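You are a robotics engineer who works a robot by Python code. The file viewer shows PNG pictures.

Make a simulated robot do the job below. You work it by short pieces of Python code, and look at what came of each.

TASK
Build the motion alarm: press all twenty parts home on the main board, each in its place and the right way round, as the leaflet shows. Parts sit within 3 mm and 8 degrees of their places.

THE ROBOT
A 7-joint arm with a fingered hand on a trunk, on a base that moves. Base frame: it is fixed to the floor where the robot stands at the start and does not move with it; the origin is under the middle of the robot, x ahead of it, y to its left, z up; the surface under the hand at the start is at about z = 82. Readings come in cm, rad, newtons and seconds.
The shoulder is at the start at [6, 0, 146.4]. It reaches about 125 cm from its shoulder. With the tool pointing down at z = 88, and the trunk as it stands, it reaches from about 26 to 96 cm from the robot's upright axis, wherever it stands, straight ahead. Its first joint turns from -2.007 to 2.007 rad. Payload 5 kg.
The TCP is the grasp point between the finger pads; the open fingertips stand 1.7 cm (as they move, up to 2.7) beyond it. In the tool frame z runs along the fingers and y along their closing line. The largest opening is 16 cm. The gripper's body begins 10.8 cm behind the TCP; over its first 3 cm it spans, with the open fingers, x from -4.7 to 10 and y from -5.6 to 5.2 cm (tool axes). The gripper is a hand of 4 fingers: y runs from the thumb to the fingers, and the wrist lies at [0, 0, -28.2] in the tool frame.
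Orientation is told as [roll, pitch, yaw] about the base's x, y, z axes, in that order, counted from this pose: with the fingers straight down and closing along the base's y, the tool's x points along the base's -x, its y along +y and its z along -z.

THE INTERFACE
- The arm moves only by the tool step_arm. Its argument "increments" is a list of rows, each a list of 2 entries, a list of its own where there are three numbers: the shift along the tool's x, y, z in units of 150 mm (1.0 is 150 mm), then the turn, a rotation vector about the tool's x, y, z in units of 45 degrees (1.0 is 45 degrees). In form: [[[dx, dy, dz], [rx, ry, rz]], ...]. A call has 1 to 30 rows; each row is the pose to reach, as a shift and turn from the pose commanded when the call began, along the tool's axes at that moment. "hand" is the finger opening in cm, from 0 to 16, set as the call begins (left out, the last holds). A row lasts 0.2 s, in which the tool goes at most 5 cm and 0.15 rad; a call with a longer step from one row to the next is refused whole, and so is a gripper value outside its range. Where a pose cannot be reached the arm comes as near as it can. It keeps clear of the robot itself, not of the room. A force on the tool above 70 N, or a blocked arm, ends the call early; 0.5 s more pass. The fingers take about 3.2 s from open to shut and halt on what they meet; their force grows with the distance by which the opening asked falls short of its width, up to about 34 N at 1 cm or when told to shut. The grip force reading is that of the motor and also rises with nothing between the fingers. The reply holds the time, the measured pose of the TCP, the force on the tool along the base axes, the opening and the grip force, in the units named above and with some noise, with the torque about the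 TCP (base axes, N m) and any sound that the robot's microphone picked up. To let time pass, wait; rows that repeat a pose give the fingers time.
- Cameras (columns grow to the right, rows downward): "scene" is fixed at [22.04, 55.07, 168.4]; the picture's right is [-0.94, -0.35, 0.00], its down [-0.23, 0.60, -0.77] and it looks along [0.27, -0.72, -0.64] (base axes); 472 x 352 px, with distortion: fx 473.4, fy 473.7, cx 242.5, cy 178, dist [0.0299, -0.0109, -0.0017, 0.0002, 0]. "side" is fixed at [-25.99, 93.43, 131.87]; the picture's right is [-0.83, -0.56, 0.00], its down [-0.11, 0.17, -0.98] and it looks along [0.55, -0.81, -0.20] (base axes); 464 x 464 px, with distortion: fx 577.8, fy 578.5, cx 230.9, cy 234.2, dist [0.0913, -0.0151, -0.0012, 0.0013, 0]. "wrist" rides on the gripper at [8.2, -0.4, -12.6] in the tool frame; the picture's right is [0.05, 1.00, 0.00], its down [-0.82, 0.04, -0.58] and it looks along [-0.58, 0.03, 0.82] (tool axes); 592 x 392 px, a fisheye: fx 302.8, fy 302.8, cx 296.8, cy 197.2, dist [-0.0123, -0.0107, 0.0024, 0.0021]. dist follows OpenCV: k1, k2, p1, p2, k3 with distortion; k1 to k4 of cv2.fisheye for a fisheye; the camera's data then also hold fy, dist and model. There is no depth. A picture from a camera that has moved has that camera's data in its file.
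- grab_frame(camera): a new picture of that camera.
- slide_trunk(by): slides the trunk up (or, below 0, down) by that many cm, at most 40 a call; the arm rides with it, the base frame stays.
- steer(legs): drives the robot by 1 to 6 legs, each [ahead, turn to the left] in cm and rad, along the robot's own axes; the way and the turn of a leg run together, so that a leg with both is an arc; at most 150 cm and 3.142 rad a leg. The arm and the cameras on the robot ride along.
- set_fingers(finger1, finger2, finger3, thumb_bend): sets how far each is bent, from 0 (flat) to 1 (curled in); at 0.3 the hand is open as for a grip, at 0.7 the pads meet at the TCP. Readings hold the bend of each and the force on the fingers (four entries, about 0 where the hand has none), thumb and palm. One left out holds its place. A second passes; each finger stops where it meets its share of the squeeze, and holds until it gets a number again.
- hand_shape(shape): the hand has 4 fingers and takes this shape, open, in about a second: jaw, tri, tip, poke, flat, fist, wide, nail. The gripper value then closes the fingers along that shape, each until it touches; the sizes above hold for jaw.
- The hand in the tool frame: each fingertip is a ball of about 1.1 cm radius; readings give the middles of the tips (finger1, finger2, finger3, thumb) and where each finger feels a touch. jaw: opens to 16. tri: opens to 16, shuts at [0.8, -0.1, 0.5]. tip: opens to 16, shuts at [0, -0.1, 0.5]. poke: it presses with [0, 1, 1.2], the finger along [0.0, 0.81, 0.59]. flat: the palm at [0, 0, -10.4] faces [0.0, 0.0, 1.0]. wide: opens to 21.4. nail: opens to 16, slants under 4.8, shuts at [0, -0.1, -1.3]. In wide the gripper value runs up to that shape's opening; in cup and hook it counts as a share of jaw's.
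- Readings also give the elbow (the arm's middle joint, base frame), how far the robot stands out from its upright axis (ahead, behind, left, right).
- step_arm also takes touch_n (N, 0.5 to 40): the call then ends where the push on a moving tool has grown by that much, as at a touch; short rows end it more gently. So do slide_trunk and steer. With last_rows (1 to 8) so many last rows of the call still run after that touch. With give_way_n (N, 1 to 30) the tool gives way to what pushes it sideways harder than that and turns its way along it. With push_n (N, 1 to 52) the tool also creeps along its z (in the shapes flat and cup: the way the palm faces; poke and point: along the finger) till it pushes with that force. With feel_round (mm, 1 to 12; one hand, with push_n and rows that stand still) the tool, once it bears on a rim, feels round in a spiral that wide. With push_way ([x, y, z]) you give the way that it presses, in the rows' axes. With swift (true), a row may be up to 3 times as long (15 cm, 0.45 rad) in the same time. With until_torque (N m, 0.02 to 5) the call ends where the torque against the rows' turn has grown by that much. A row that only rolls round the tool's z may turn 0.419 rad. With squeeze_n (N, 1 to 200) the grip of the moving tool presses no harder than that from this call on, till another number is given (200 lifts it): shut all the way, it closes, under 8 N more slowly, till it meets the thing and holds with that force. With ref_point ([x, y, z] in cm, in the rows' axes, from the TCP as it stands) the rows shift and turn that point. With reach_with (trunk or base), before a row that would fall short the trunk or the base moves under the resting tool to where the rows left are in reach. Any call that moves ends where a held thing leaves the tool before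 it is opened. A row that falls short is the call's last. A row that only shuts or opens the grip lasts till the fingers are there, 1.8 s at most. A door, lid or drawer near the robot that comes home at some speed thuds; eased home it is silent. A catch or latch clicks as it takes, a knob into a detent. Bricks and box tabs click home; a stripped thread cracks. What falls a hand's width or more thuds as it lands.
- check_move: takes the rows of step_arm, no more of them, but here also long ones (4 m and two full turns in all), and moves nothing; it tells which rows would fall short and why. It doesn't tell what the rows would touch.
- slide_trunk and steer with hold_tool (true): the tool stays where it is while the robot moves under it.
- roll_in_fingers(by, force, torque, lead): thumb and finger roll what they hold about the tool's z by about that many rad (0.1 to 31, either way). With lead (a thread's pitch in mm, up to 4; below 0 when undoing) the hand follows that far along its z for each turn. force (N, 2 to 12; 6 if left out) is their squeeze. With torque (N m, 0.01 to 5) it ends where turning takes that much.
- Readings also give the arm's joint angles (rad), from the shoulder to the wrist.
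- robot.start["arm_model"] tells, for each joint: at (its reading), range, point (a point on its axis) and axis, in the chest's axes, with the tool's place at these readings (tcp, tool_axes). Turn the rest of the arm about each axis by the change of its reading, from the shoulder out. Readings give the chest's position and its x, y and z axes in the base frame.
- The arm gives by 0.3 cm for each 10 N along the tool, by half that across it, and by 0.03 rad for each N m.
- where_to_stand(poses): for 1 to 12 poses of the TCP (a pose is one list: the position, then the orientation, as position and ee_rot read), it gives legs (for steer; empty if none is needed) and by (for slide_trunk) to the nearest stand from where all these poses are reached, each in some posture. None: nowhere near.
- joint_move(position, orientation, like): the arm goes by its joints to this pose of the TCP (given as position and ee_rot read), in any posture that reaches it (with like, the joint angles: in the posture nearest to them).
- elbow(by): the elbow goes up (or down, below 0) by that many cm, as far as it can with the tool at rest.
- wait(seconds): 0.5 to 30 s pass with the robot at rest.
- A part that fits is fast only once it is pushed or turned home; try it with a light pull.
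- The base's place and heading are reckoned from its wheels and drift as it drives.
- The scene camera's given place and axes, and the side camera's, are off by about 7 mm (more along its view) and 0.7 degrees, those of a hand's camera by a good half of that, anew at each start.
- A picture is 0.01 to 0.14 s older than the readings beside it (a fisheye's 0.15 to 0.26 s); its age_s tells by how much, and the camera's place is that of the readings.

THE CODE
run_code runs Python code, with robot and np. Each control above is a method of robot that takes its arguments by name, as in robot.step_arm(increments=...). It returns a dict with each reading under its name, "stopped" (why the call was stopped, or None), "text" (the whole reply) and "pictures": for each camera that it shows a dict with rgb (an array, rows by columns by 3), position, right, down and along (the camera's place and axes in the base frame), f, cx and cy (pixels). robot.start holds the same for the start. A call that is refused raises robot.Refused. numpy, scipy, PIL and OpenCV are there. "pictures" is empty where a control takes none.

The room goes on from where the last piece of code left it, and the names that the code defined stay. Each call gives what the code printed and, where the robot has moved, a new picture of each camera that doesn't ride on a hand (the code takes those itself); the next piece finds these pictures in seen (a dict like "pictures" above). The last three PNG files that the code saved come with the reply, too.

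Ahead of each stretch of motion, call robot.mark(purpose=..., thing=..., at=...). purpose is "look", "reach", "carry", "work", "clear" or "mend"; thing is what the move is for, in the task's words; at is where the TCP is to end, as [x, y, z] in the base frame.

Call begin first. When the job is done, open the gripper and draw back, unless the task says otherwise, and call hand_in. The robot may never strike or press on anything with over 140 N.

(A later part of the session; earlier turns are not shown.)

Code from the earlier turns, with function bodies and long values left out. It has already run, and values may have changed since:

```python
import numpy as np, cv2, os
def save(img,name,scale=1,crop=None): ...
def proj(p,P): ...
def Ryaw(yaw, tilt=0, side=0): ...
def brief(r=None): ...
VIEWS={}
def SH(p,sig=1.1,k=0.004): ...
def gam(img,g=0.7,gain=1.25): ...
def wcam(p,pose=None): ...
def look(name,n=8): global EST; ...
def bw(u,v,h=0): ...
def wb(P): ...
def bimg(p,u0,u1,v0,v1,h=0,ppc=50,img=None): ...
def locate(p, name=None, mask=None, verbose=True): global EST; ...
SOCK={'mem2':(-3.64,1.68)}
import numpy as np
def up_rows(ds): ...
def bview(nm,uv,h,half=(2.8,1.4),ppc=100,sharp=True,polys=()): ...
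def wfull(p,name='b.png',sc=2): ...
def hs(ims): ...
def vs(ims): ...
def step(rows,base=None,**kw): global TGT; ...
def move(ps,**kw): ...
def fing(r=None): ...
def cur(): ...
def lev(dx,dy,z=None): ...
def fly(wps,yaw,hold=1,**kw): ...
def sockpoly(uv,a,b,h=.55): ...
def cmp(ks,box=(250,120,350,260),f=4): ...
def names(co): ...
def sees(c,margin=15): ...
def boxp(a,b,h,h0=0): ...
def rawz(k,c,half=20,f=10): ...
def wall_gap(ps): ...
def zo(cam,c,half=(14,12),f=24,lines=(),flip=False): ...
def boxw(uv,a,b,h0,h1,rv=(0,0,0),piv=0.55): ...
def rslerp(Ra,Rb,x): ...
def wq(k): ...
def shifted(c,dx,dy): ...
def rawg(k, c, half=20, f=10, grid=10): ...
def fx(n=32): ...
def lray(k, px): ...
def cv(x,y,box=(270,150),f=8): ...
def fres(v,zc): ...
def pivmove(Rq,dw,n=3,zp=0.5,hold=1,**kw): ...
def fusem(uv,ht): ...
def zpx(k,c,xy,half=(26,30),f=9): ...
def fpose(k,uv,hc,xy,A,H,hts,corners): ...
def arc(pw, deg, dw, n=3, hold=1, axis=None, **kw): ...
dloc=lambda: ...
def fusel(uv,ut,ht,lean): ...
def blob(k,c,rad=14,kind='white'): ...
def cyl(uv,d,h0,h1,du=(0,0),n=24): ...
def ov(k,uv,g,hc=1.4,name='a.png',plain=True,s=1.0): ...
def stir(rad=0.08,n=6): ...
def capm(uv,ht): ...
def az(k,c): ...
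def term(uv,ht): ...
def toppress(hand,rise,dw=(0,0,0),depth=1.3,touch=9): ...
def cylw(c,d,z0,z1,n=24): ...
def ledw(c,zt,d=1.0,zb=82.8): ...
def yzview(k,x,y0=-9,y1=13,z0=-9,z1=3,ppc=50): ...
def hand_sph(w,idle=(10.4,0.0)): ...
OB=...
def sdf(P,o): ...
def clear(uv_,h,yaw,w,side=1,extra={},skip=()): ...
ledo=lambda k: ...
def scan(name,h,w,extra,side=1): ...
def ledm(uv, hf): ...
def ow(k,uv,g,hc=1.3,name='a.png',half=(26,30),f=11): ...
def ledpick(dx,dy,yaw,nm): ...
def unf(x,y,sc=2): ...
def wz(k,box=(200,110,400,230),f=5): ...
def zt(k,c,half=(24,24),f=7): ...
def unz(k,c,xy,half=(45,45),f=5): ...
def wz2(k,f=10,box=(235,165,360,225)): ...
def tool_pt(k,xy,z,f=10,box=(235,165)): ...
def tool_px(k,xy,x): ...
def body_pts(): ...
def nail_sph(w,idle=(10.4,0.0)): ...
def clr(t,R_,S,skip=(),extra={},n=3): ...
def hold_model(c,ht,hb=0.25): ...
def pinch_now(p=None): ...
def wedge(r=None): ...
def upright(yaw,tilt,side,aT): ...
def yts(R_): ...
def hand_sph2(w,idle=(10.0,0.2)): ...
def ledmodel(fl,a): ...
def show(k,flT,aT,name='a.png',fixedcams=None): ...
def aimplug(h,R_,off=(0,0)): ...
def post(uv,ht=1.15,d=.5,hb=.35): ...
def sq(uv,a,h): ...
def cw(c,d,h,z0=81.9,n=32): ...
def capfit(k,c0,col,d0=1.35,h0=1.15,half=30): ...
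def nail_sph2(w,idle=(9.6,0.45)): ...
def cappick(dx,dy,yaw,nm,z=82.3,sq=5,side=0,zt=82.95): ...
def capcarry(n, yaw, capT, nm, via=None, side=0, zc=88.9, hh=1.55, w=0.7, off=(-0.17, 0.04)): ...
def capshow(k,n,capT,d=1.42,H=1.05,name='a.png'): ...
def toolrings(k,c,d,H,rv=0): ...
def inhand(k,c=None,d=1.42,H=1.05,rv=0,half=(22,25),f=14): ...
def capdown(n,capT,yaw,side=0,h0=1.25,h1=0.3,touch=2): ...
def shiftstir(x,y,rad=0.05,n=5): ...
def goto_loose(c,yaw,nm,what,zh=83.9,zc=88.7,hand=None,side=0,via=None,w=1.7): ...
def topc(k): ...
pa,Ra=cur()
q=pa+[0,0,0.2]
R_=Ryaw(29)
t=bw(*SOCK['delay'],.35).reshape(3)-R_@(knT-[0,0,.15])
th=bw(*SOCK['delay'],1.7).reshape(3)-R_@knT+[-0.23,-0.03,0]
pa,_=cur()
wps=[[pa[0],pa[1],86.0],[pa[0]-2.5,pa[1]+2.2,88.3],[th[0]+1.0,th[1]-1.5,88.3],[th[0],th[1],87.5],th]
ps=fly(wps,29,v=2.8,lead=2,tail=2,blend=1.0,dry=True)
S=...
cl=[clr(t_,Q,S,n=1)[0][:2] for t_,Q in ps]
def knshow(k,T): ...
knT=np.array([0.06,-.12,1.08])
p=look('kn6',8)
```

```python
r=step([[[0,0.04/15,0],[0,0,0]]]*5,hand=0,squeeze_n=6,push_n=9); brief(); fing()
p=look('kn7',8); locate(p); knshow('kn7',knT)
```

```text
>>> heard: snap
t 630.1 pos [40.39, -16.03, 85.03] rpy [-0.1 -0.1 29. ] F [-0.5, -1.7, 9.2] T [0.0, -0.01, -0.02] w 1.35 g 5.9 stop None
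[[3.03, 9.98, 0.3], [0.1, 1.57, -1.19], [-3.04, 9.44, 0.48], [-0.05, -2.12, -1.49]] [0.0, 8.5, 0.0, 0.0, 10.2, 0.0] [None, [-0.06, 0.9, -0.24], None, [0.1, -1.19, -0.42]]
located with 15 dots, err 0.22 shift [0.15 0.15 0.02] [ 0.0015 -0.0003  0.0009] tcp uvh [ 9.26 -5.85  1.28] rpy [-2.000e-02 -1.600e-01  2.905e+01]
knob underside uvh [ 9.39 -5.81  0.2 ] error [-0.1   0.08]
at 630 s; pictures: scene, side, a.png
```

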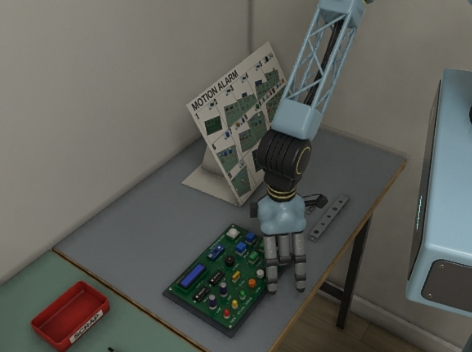

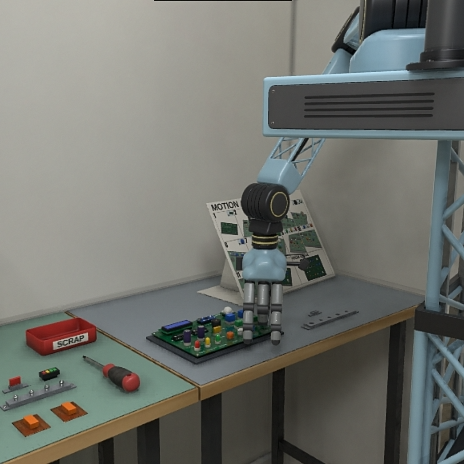

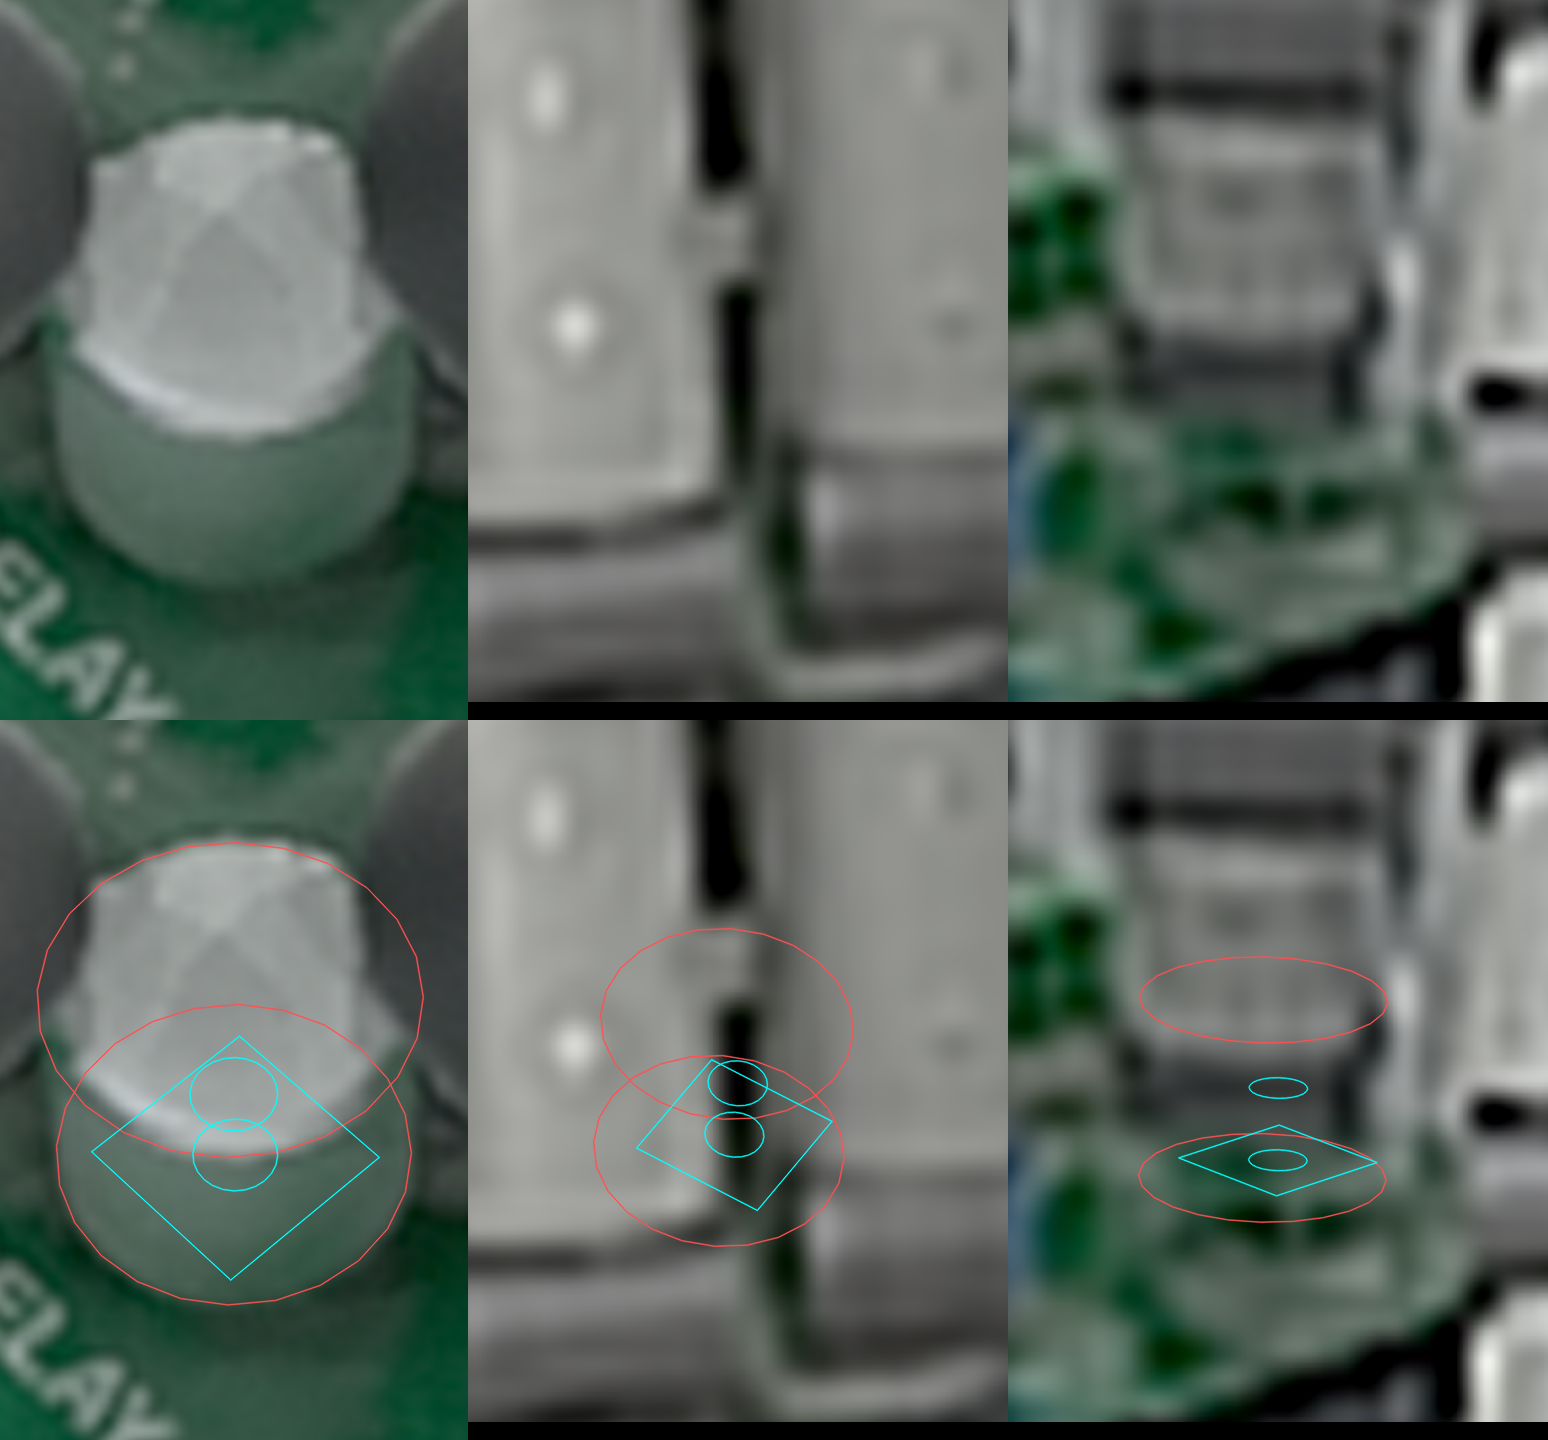

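```python
OB['knob']=('c',*SOCK['delay'],1.07,2.05)
robot.mark(purpose="clear",thing="silver knob",at=[43,-11,98])
r=step(up_rows([0.12,0.2,0.25]),hand=2.8,squeeze_n=20); brief(); fing()
```

```text
t 631.2 pos [40.37, -16.07, 85.03] rpy [ 0.  -0.1 29. ] F [-1.0, -0.3, 0.0] T [-0.01, 0.01, 0.03] w 2.38 g 0.0 stop None
[[2.95, 10.67, -0.1], [0.03, 2.34, -1.18], [-2.96, 10.27, 0.04], [-0.05, -2.56, -1.35]] [0.1, 0.0, 0.1, 0.0, 0.0, 0.1] None
at 631 s; pictures: scene, side
```

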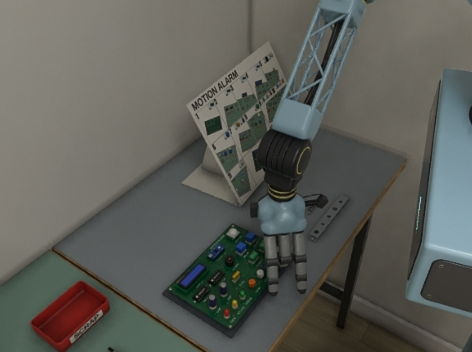

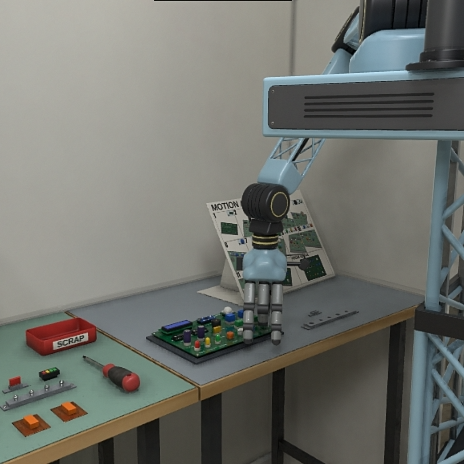

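```python
pa,Ra=cur()
r=move([(pa+[0,0,d],Ra) for d in(0.7,2.2,4.2,6.2)])
r=fly([[42.5,-13,96],[47.5,-9.5,99]],5,v=1.3,a=1.0,lead=0,tail=0,blend=2.0,hand=16,squeeze_n=20); fing()
p=look('end1',16); wfull(p,'a.png',2.4)
sc,sd=fx(32)
save(hs([zo(sc,bw(0,0,1).reshape(3),(80,70),5),zo(sd,bw(0,0,1).reshape(3),(80,70),5)]),'b.png')
```

```text
t 632.5 pos [40.16, -15.95, 91.14] rpy [ 0.  -0.1 29.1] F [0.0, -0.4, -1.0] T [-0.01, 0.0, -0.02] w 2.79 g 0.0 stop None
12 rows; gaps [34.9 46.6 17.9] | every row is in reach
t 635.5 pos [47.63, -9.71, 98.98] rpy [0.1 0.1 4.8] F [0.1, 0.0, 0.6] T [-0.03, 0.01, 0.03] w 16.02 g 0.0 stop None
[[2.92, 12.42, -1.54], [0.06, 9.11, 0.6], [-3.05, 12.41, -1.49], [0.04, -9.3, 0.4]] [0.1, 0.1, 0.0, 0.0, 0.0, 0.0] None
at 636 s; pictures: scene, side, a.png, b.png
```

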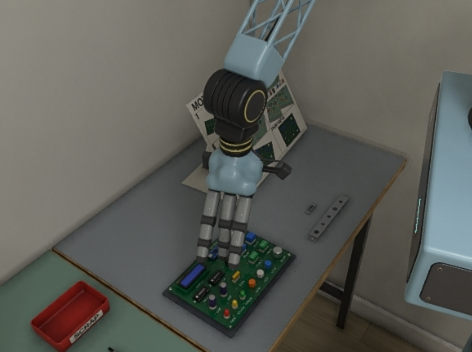

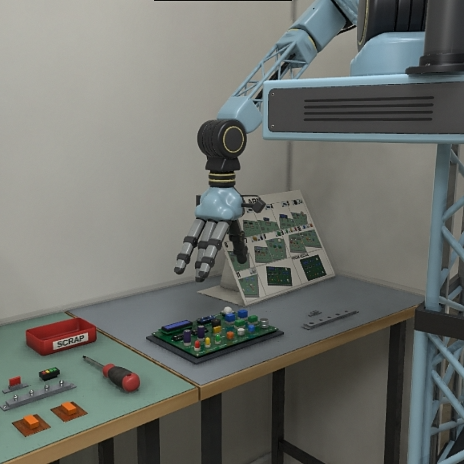

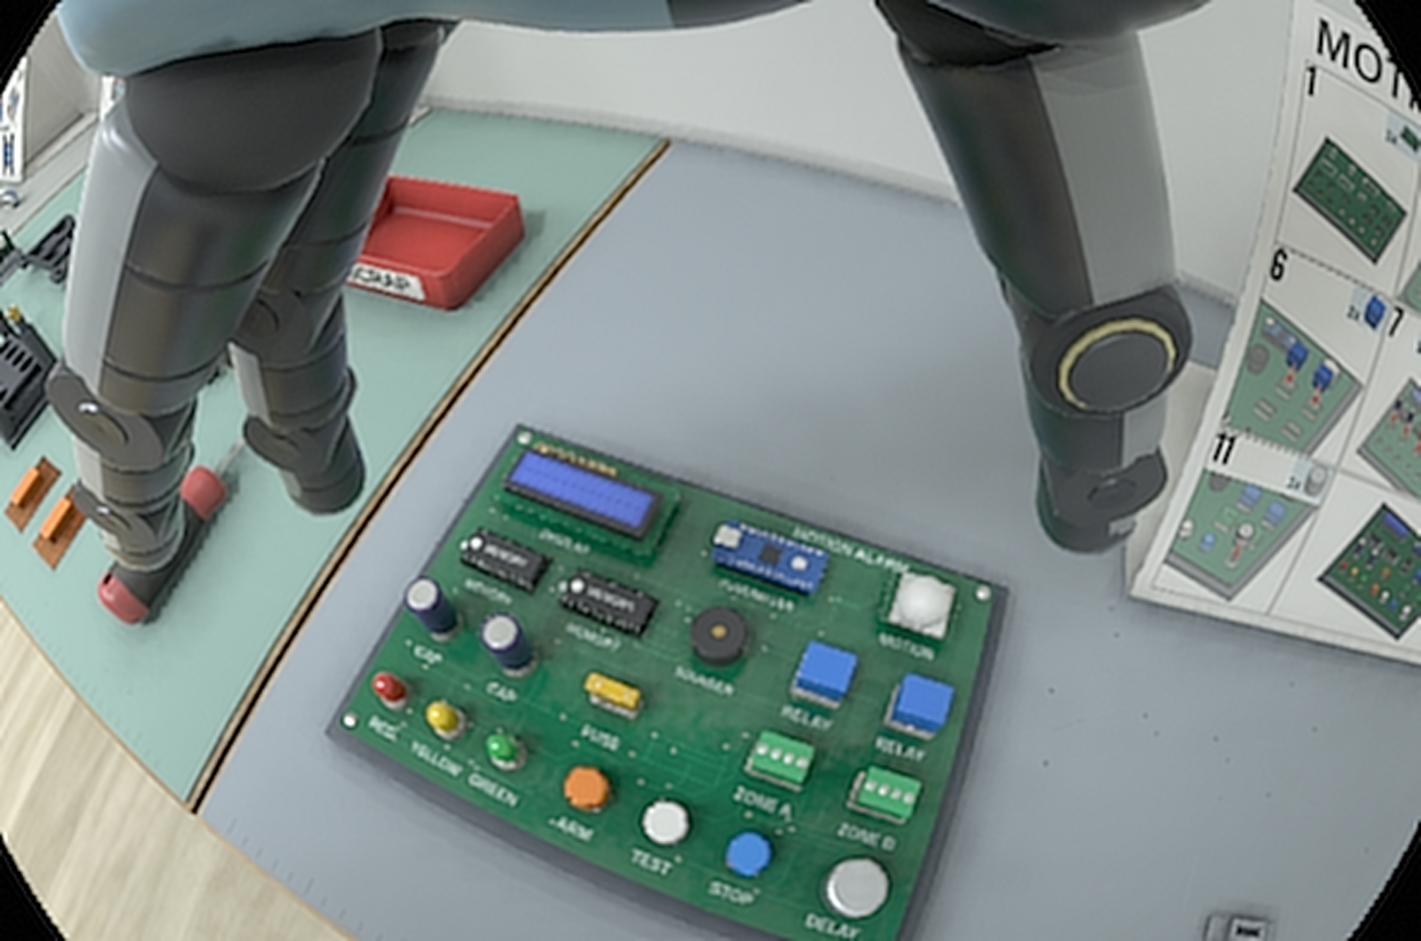

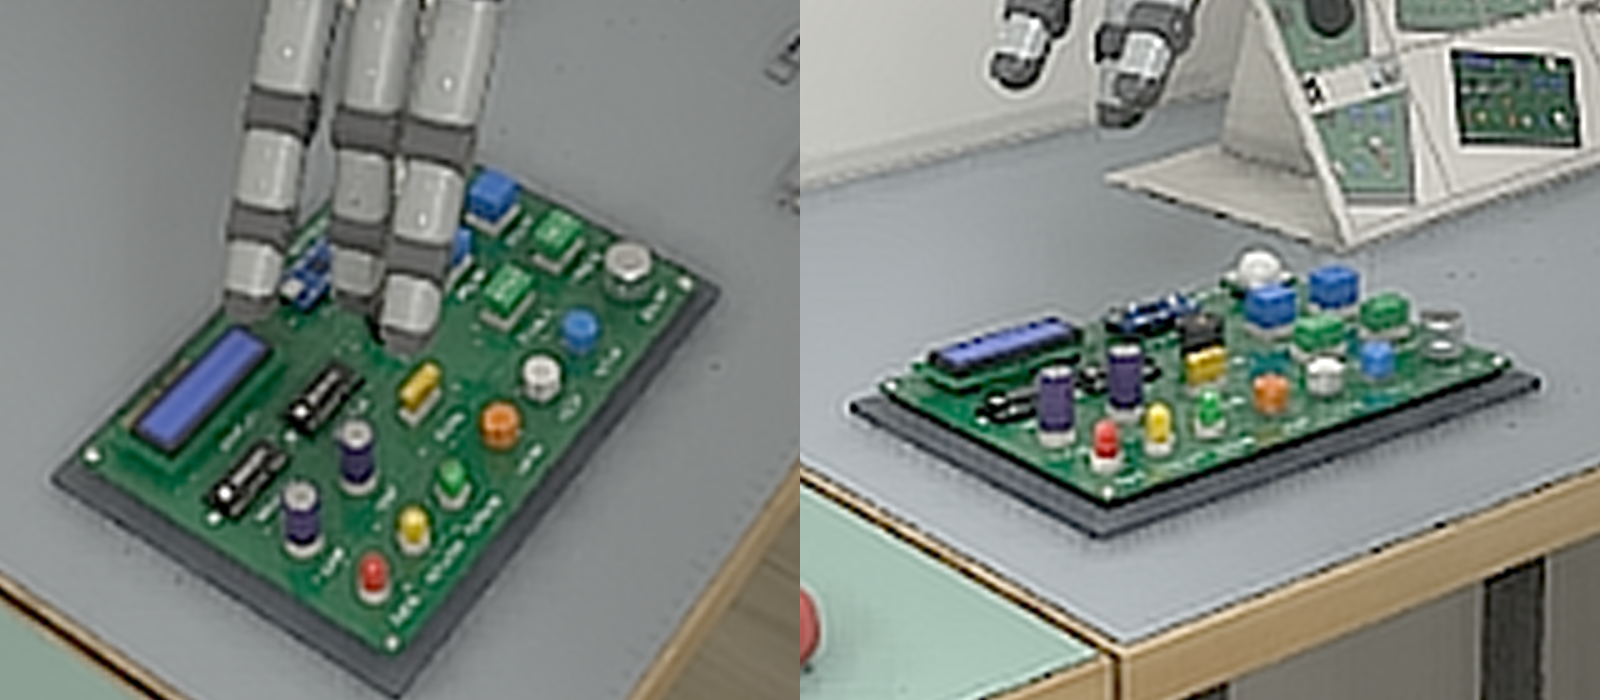

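```python
p=VIEWS['end1']; locate(p)
q=wcam(p); q['rgb']=gam(SH(p,1,.02)['rgb'].clip(0,255),.7,1.15)
save(np.ascontiguousarray(bimg(q,-13,13,-9.5,9.5,1.2,50).clip(0,255).astype(np.uint8)),'a.png')
print([k for k in VIEWS if 'leaf' in k])
ims=[]
for k in [k for k in VIEWS if 'leaf' in k][:2]:
    pp=VIEWS[k]; ims.append(cv2.resize(np.ascontiguousarray(gam(SH(pp,1,.02)['rgb'].clip(0,255),.8,1.1)[::-1,::-1]).astype(np.uint8),None,fx=2.2,fy=2.2,interpolation=cv2.INTER_CUBIC))
save(vs(ims),'b.png')
L={n:[cyl(SOCK[n],1.44,.35,1.42)] for n in('arm','test','stop')}; L['delay']=[cyl(SOCK['delay'],2.12,.35,2.0)]
for n in('red','yellow','green'): L[n]=[ledm(SOCK[n],.55)]
order=('red','yellow','green','arm','test','stop','delay')
save(vs([hs([zo(sd,bw(*SOCK[n],1).reshape(3),(6,8),17,lines=L[n] if o else ()) for n in order]) for o in(0,1)]+[hs([zo(sc,bw(*SOCK[n],1).reshape(3),(6,8),17,lines=L[n]) for n in order])]),'c.png')
```

```text
located with 28 dots, err 0.12 shift [ 0.16  0.05 -0.15] [ 0.0011  0.0002 -0.0006] tcp uvh [ 1.45 -0.42 15.03] rpy [0.14 0.04 4.73]
['leafA', 'leafB']
at 636 s; pictures: a.png, b.png, c.png
```

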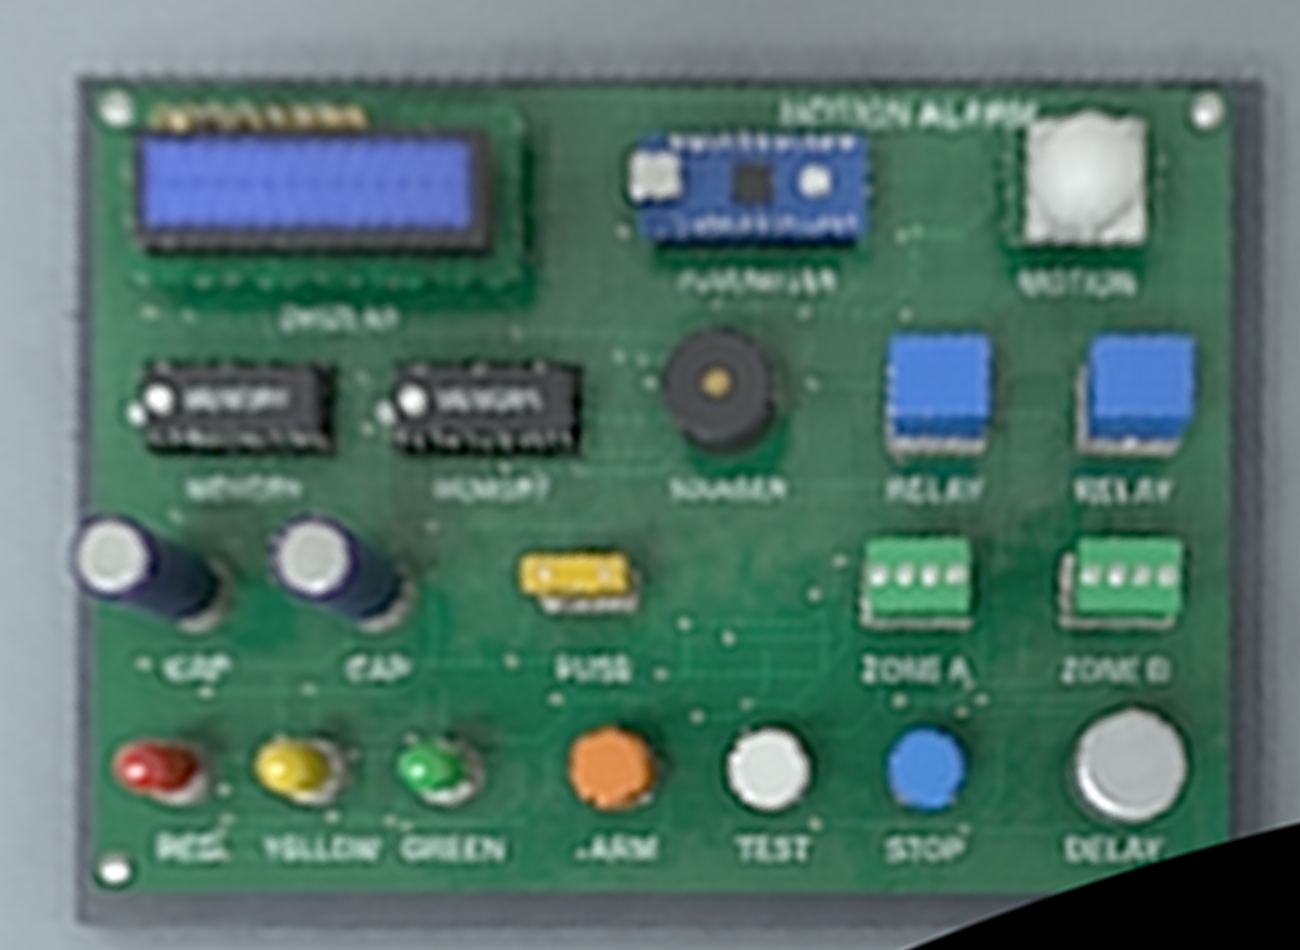

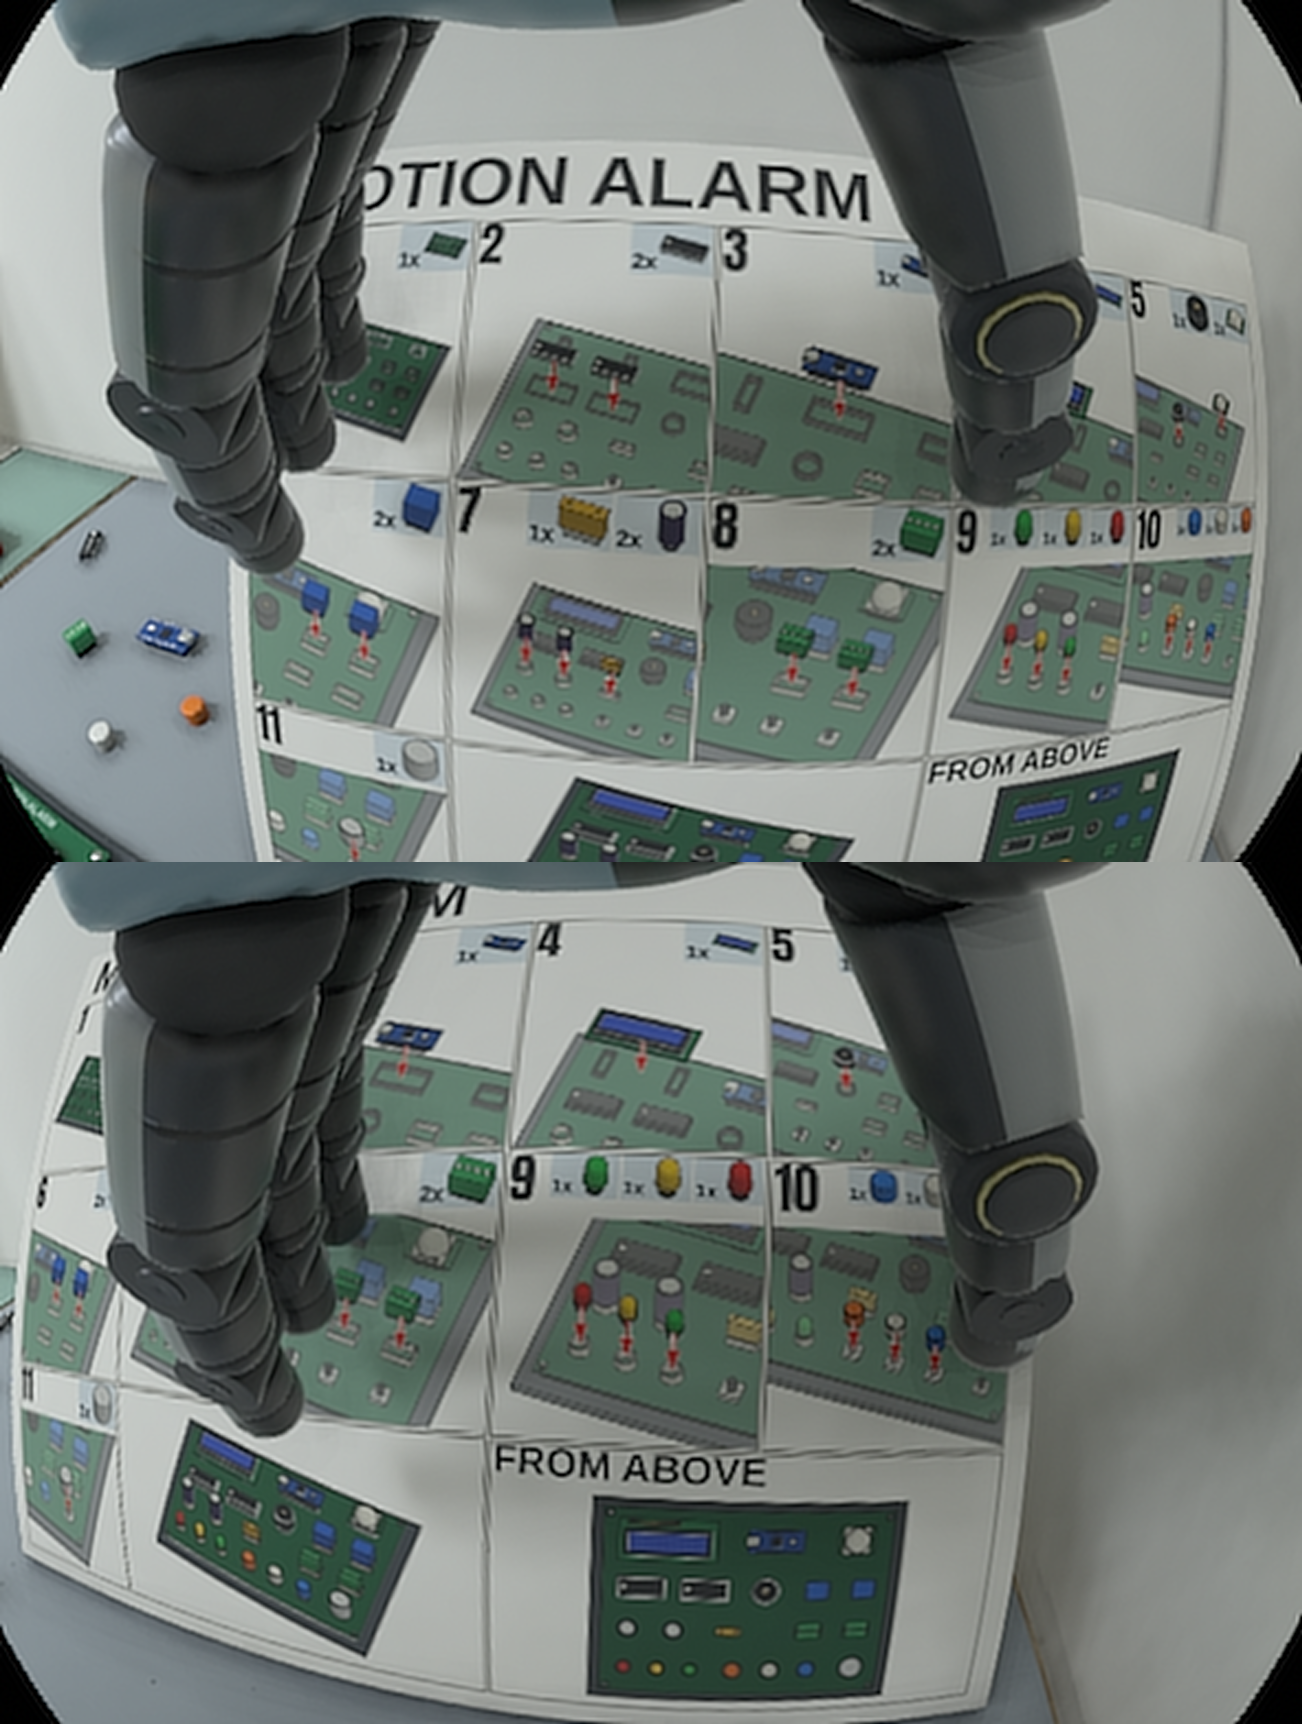

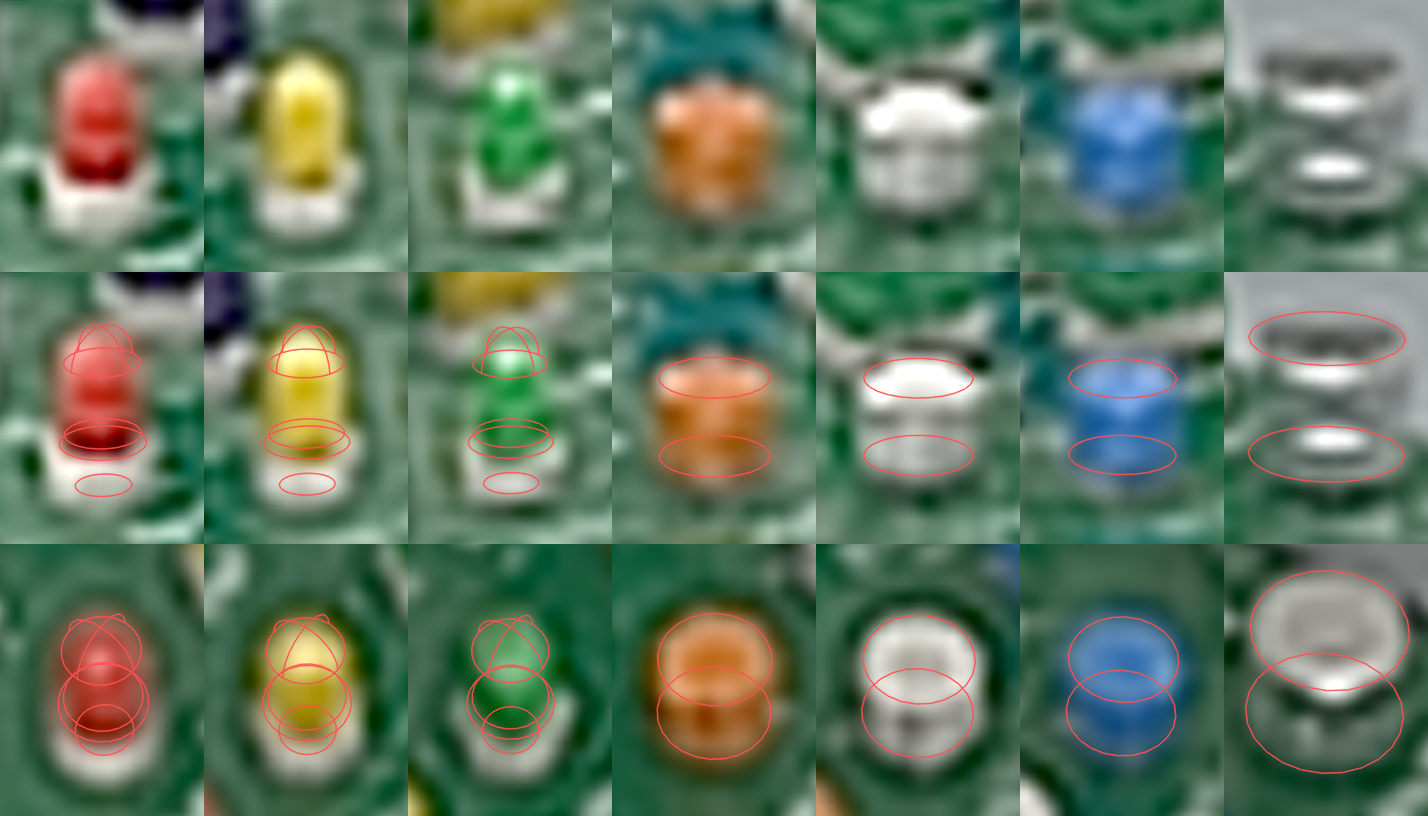

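```python
def prof(k,n,h=1.43,yaw=127.2):
    p=VIEWS[k]; cam=wcam(p); a=np.array([np.cos(np.radians(yaw)),np.sin(np.radians(yaw)),0]); b=np.array([-a[1],a[0],0]); c=bw(*SOCK[n],h).reshape(3)
    s=np.arange(-1.8,1.2,.01); out=[]
    for y in np.linspace(-.15,.15,7):
        uv=proj(cam,c+np.outer(s,a)+y*b).astype(np.float32); out.append(cv2.remap(p['rgb'].astype(np.float32),uv[None,:,0],uv[None,:,1],cv2.INTER_CUBIC)[0])
    return s,np.mean(out,0)
for k in('cb6','cb7','cb8'):
    s,v=prof(k,'stop'); lum=v.mean(1); g=np.gradient(lum); bl=v[:,2]-v[:,1]; gb=np.gradient(bl)
    i=np.where((s>-.9)&(s<-.3))[0]; j=np.where((s>.4)&(s<1.0))[0]
    w=np.clip(g[i],0,None)**2; w2=np.clip(-gb[j],0,None)**2
    print(k,'near top edge',(s[i]@w/w.sum()).round(3),'far edge',(s[j]@w2/w2.sum()).round(3))
ims=[]
for k in('kn1','kn2','kn4'):
    locate(VIEWS[k]) if 'pose0' not in VIEWS[k] else None
save(vs([hs([zo(wcam(VIEWS[k]),bw(*SOCK[n],.9).reshape(3),(16,16),11,lines=L[n] if o else (),flip=True) for n in('arm','test','stop')]) for k in('kn1',) for o in(0,1)]+[hs([bview(k,SOCK['stop'],1.43,half=(1.76,1.76),ppc=100) for k in('cb6','cb7','cb8')])]),'a.png')
EST=VIEWS['end1']['pose']
```

```text
cb6 near top edge -0.624 far edge 0.713
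cb7 near top edge -0.604 far edge 0.726
cb8 near top edge -0.631 far edge 0.726
located with 3 dots, err 0.36 shift [-0.06  1.01  0.31] [ 0.0018 -0.001   0.0012] tcp uvh [16.89  6.57  1.01] rpy [1.200e-01 1.000e-02 9.717e+01]
located with 2 dots, err 0.41 shift [-0.43  0.02  0.49] [-0.      0.0002 -0.0013] tcp uvh [17.8   6.25 -0.47] rpy [ 0.25  0.13 97.1 ]
located with 3 dots, err 0.37 shift [-0.28  0.1   0.24] [-0.0005 -0.0005  0.0167] tcp uvh [17.8   6.5  -0.48] rpy [ 0.2   0.22 98.05]
at 636 s; pictures: a.png
```

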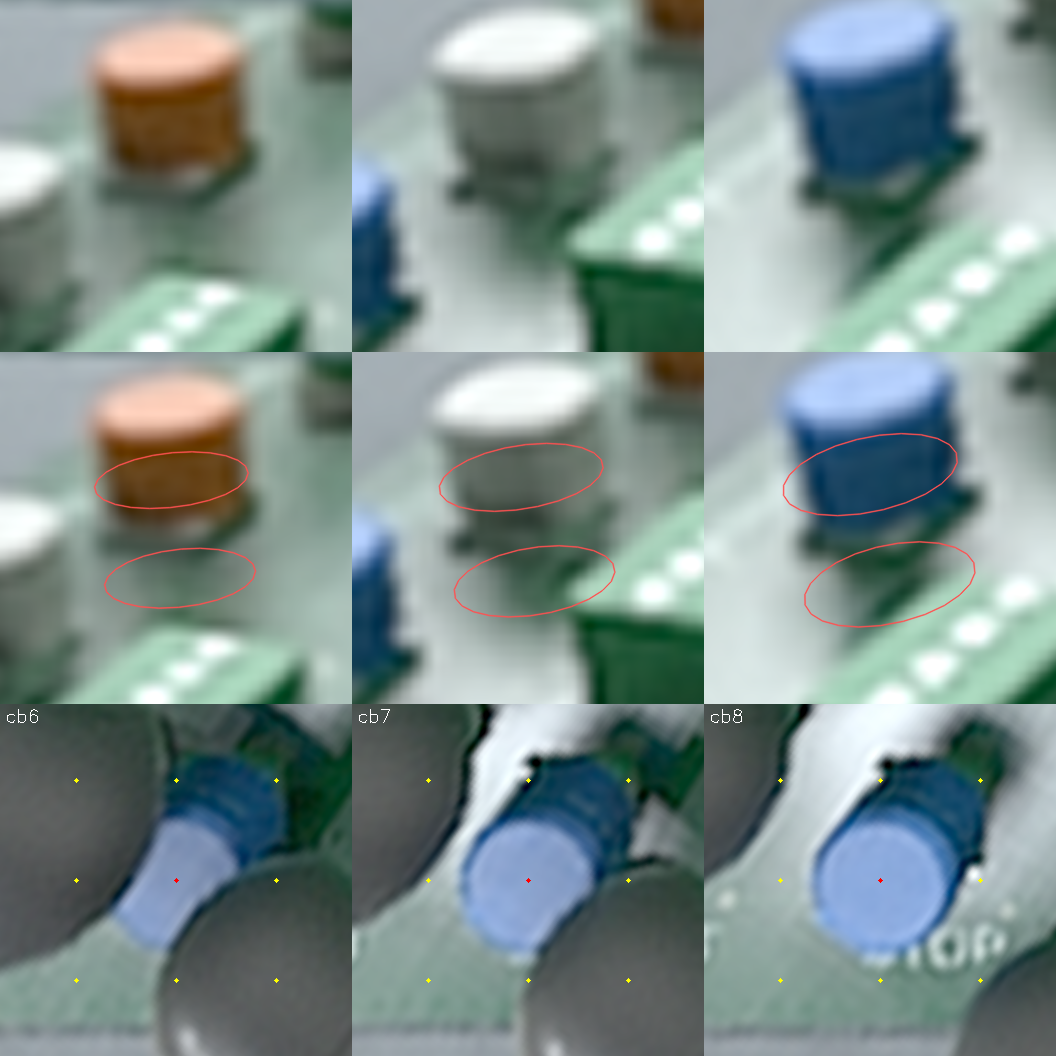

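```python
from PIL import Image
for c in ("scene","wrist","side"):
    r = robot.grab_frame(camera=c)
    im = Image.fromarray(np.asarray(r["pictures"][c]["rgb"]).astype("uint8"))
    im.resize((im.width*2, im.height*2), Image.LANCZOS).save(f"final_{c}.png")
print(r["text"][:900])
```

```text
taken
at 636 s; pictures: final_scene.png, final_wrist.png, final_side.png
```

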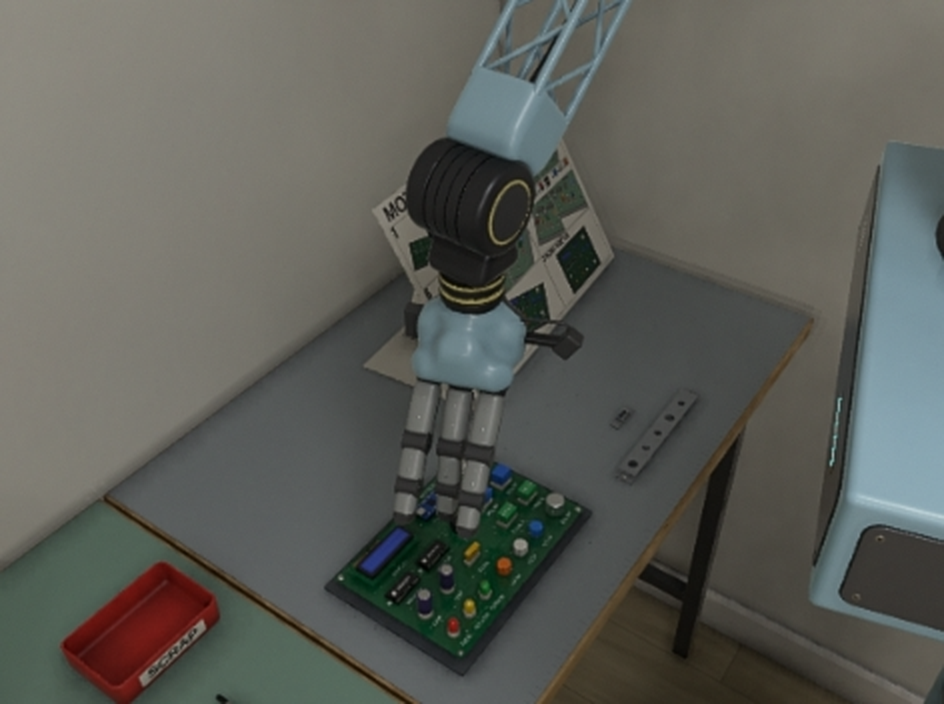

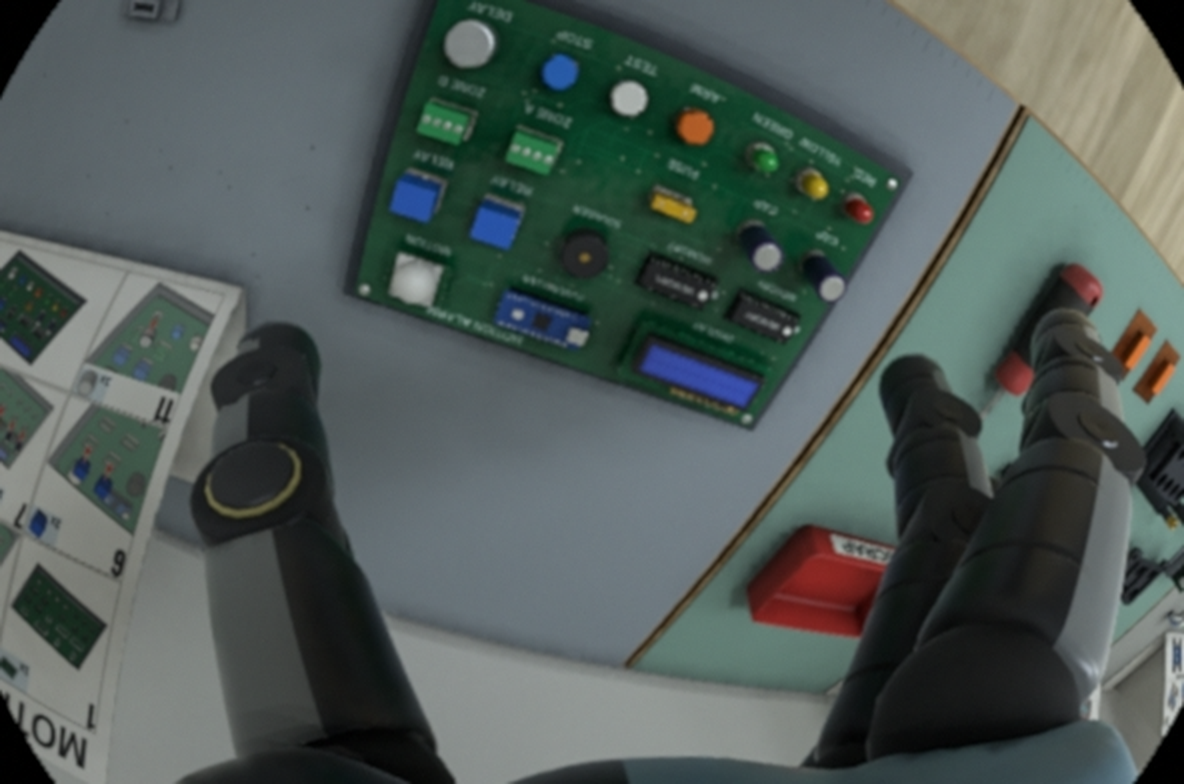

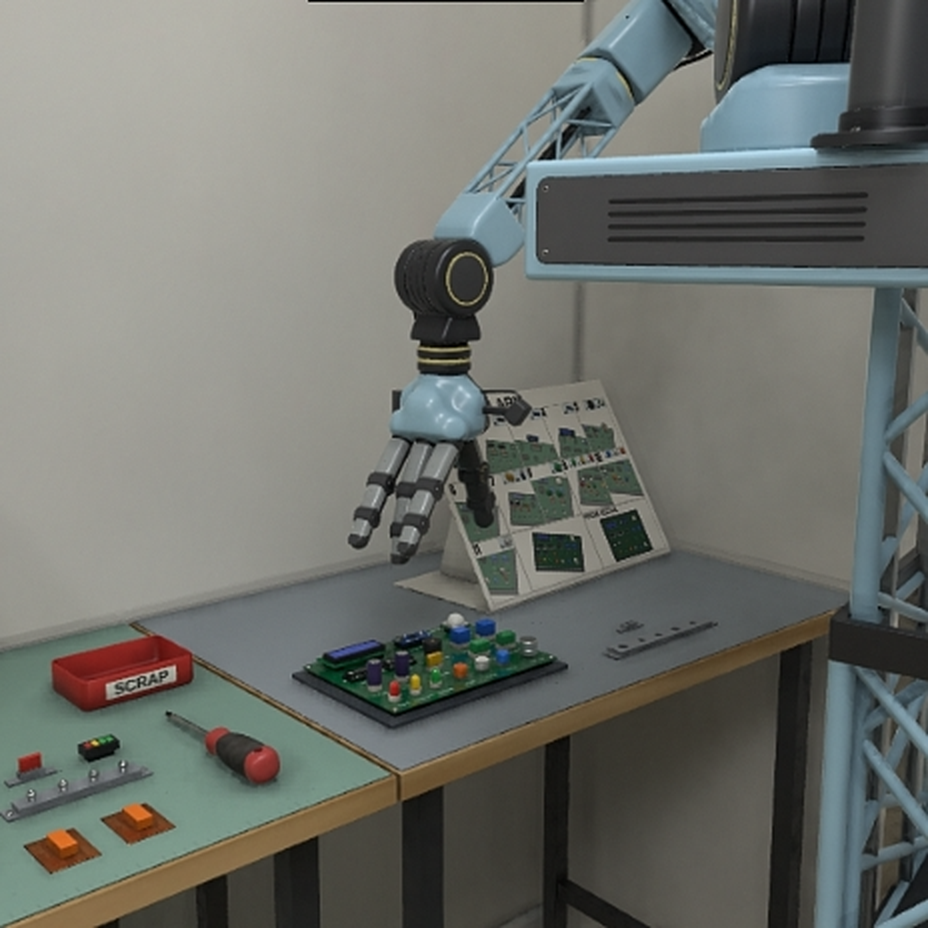

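Request:
hand_in()

```text
Handed in.
```

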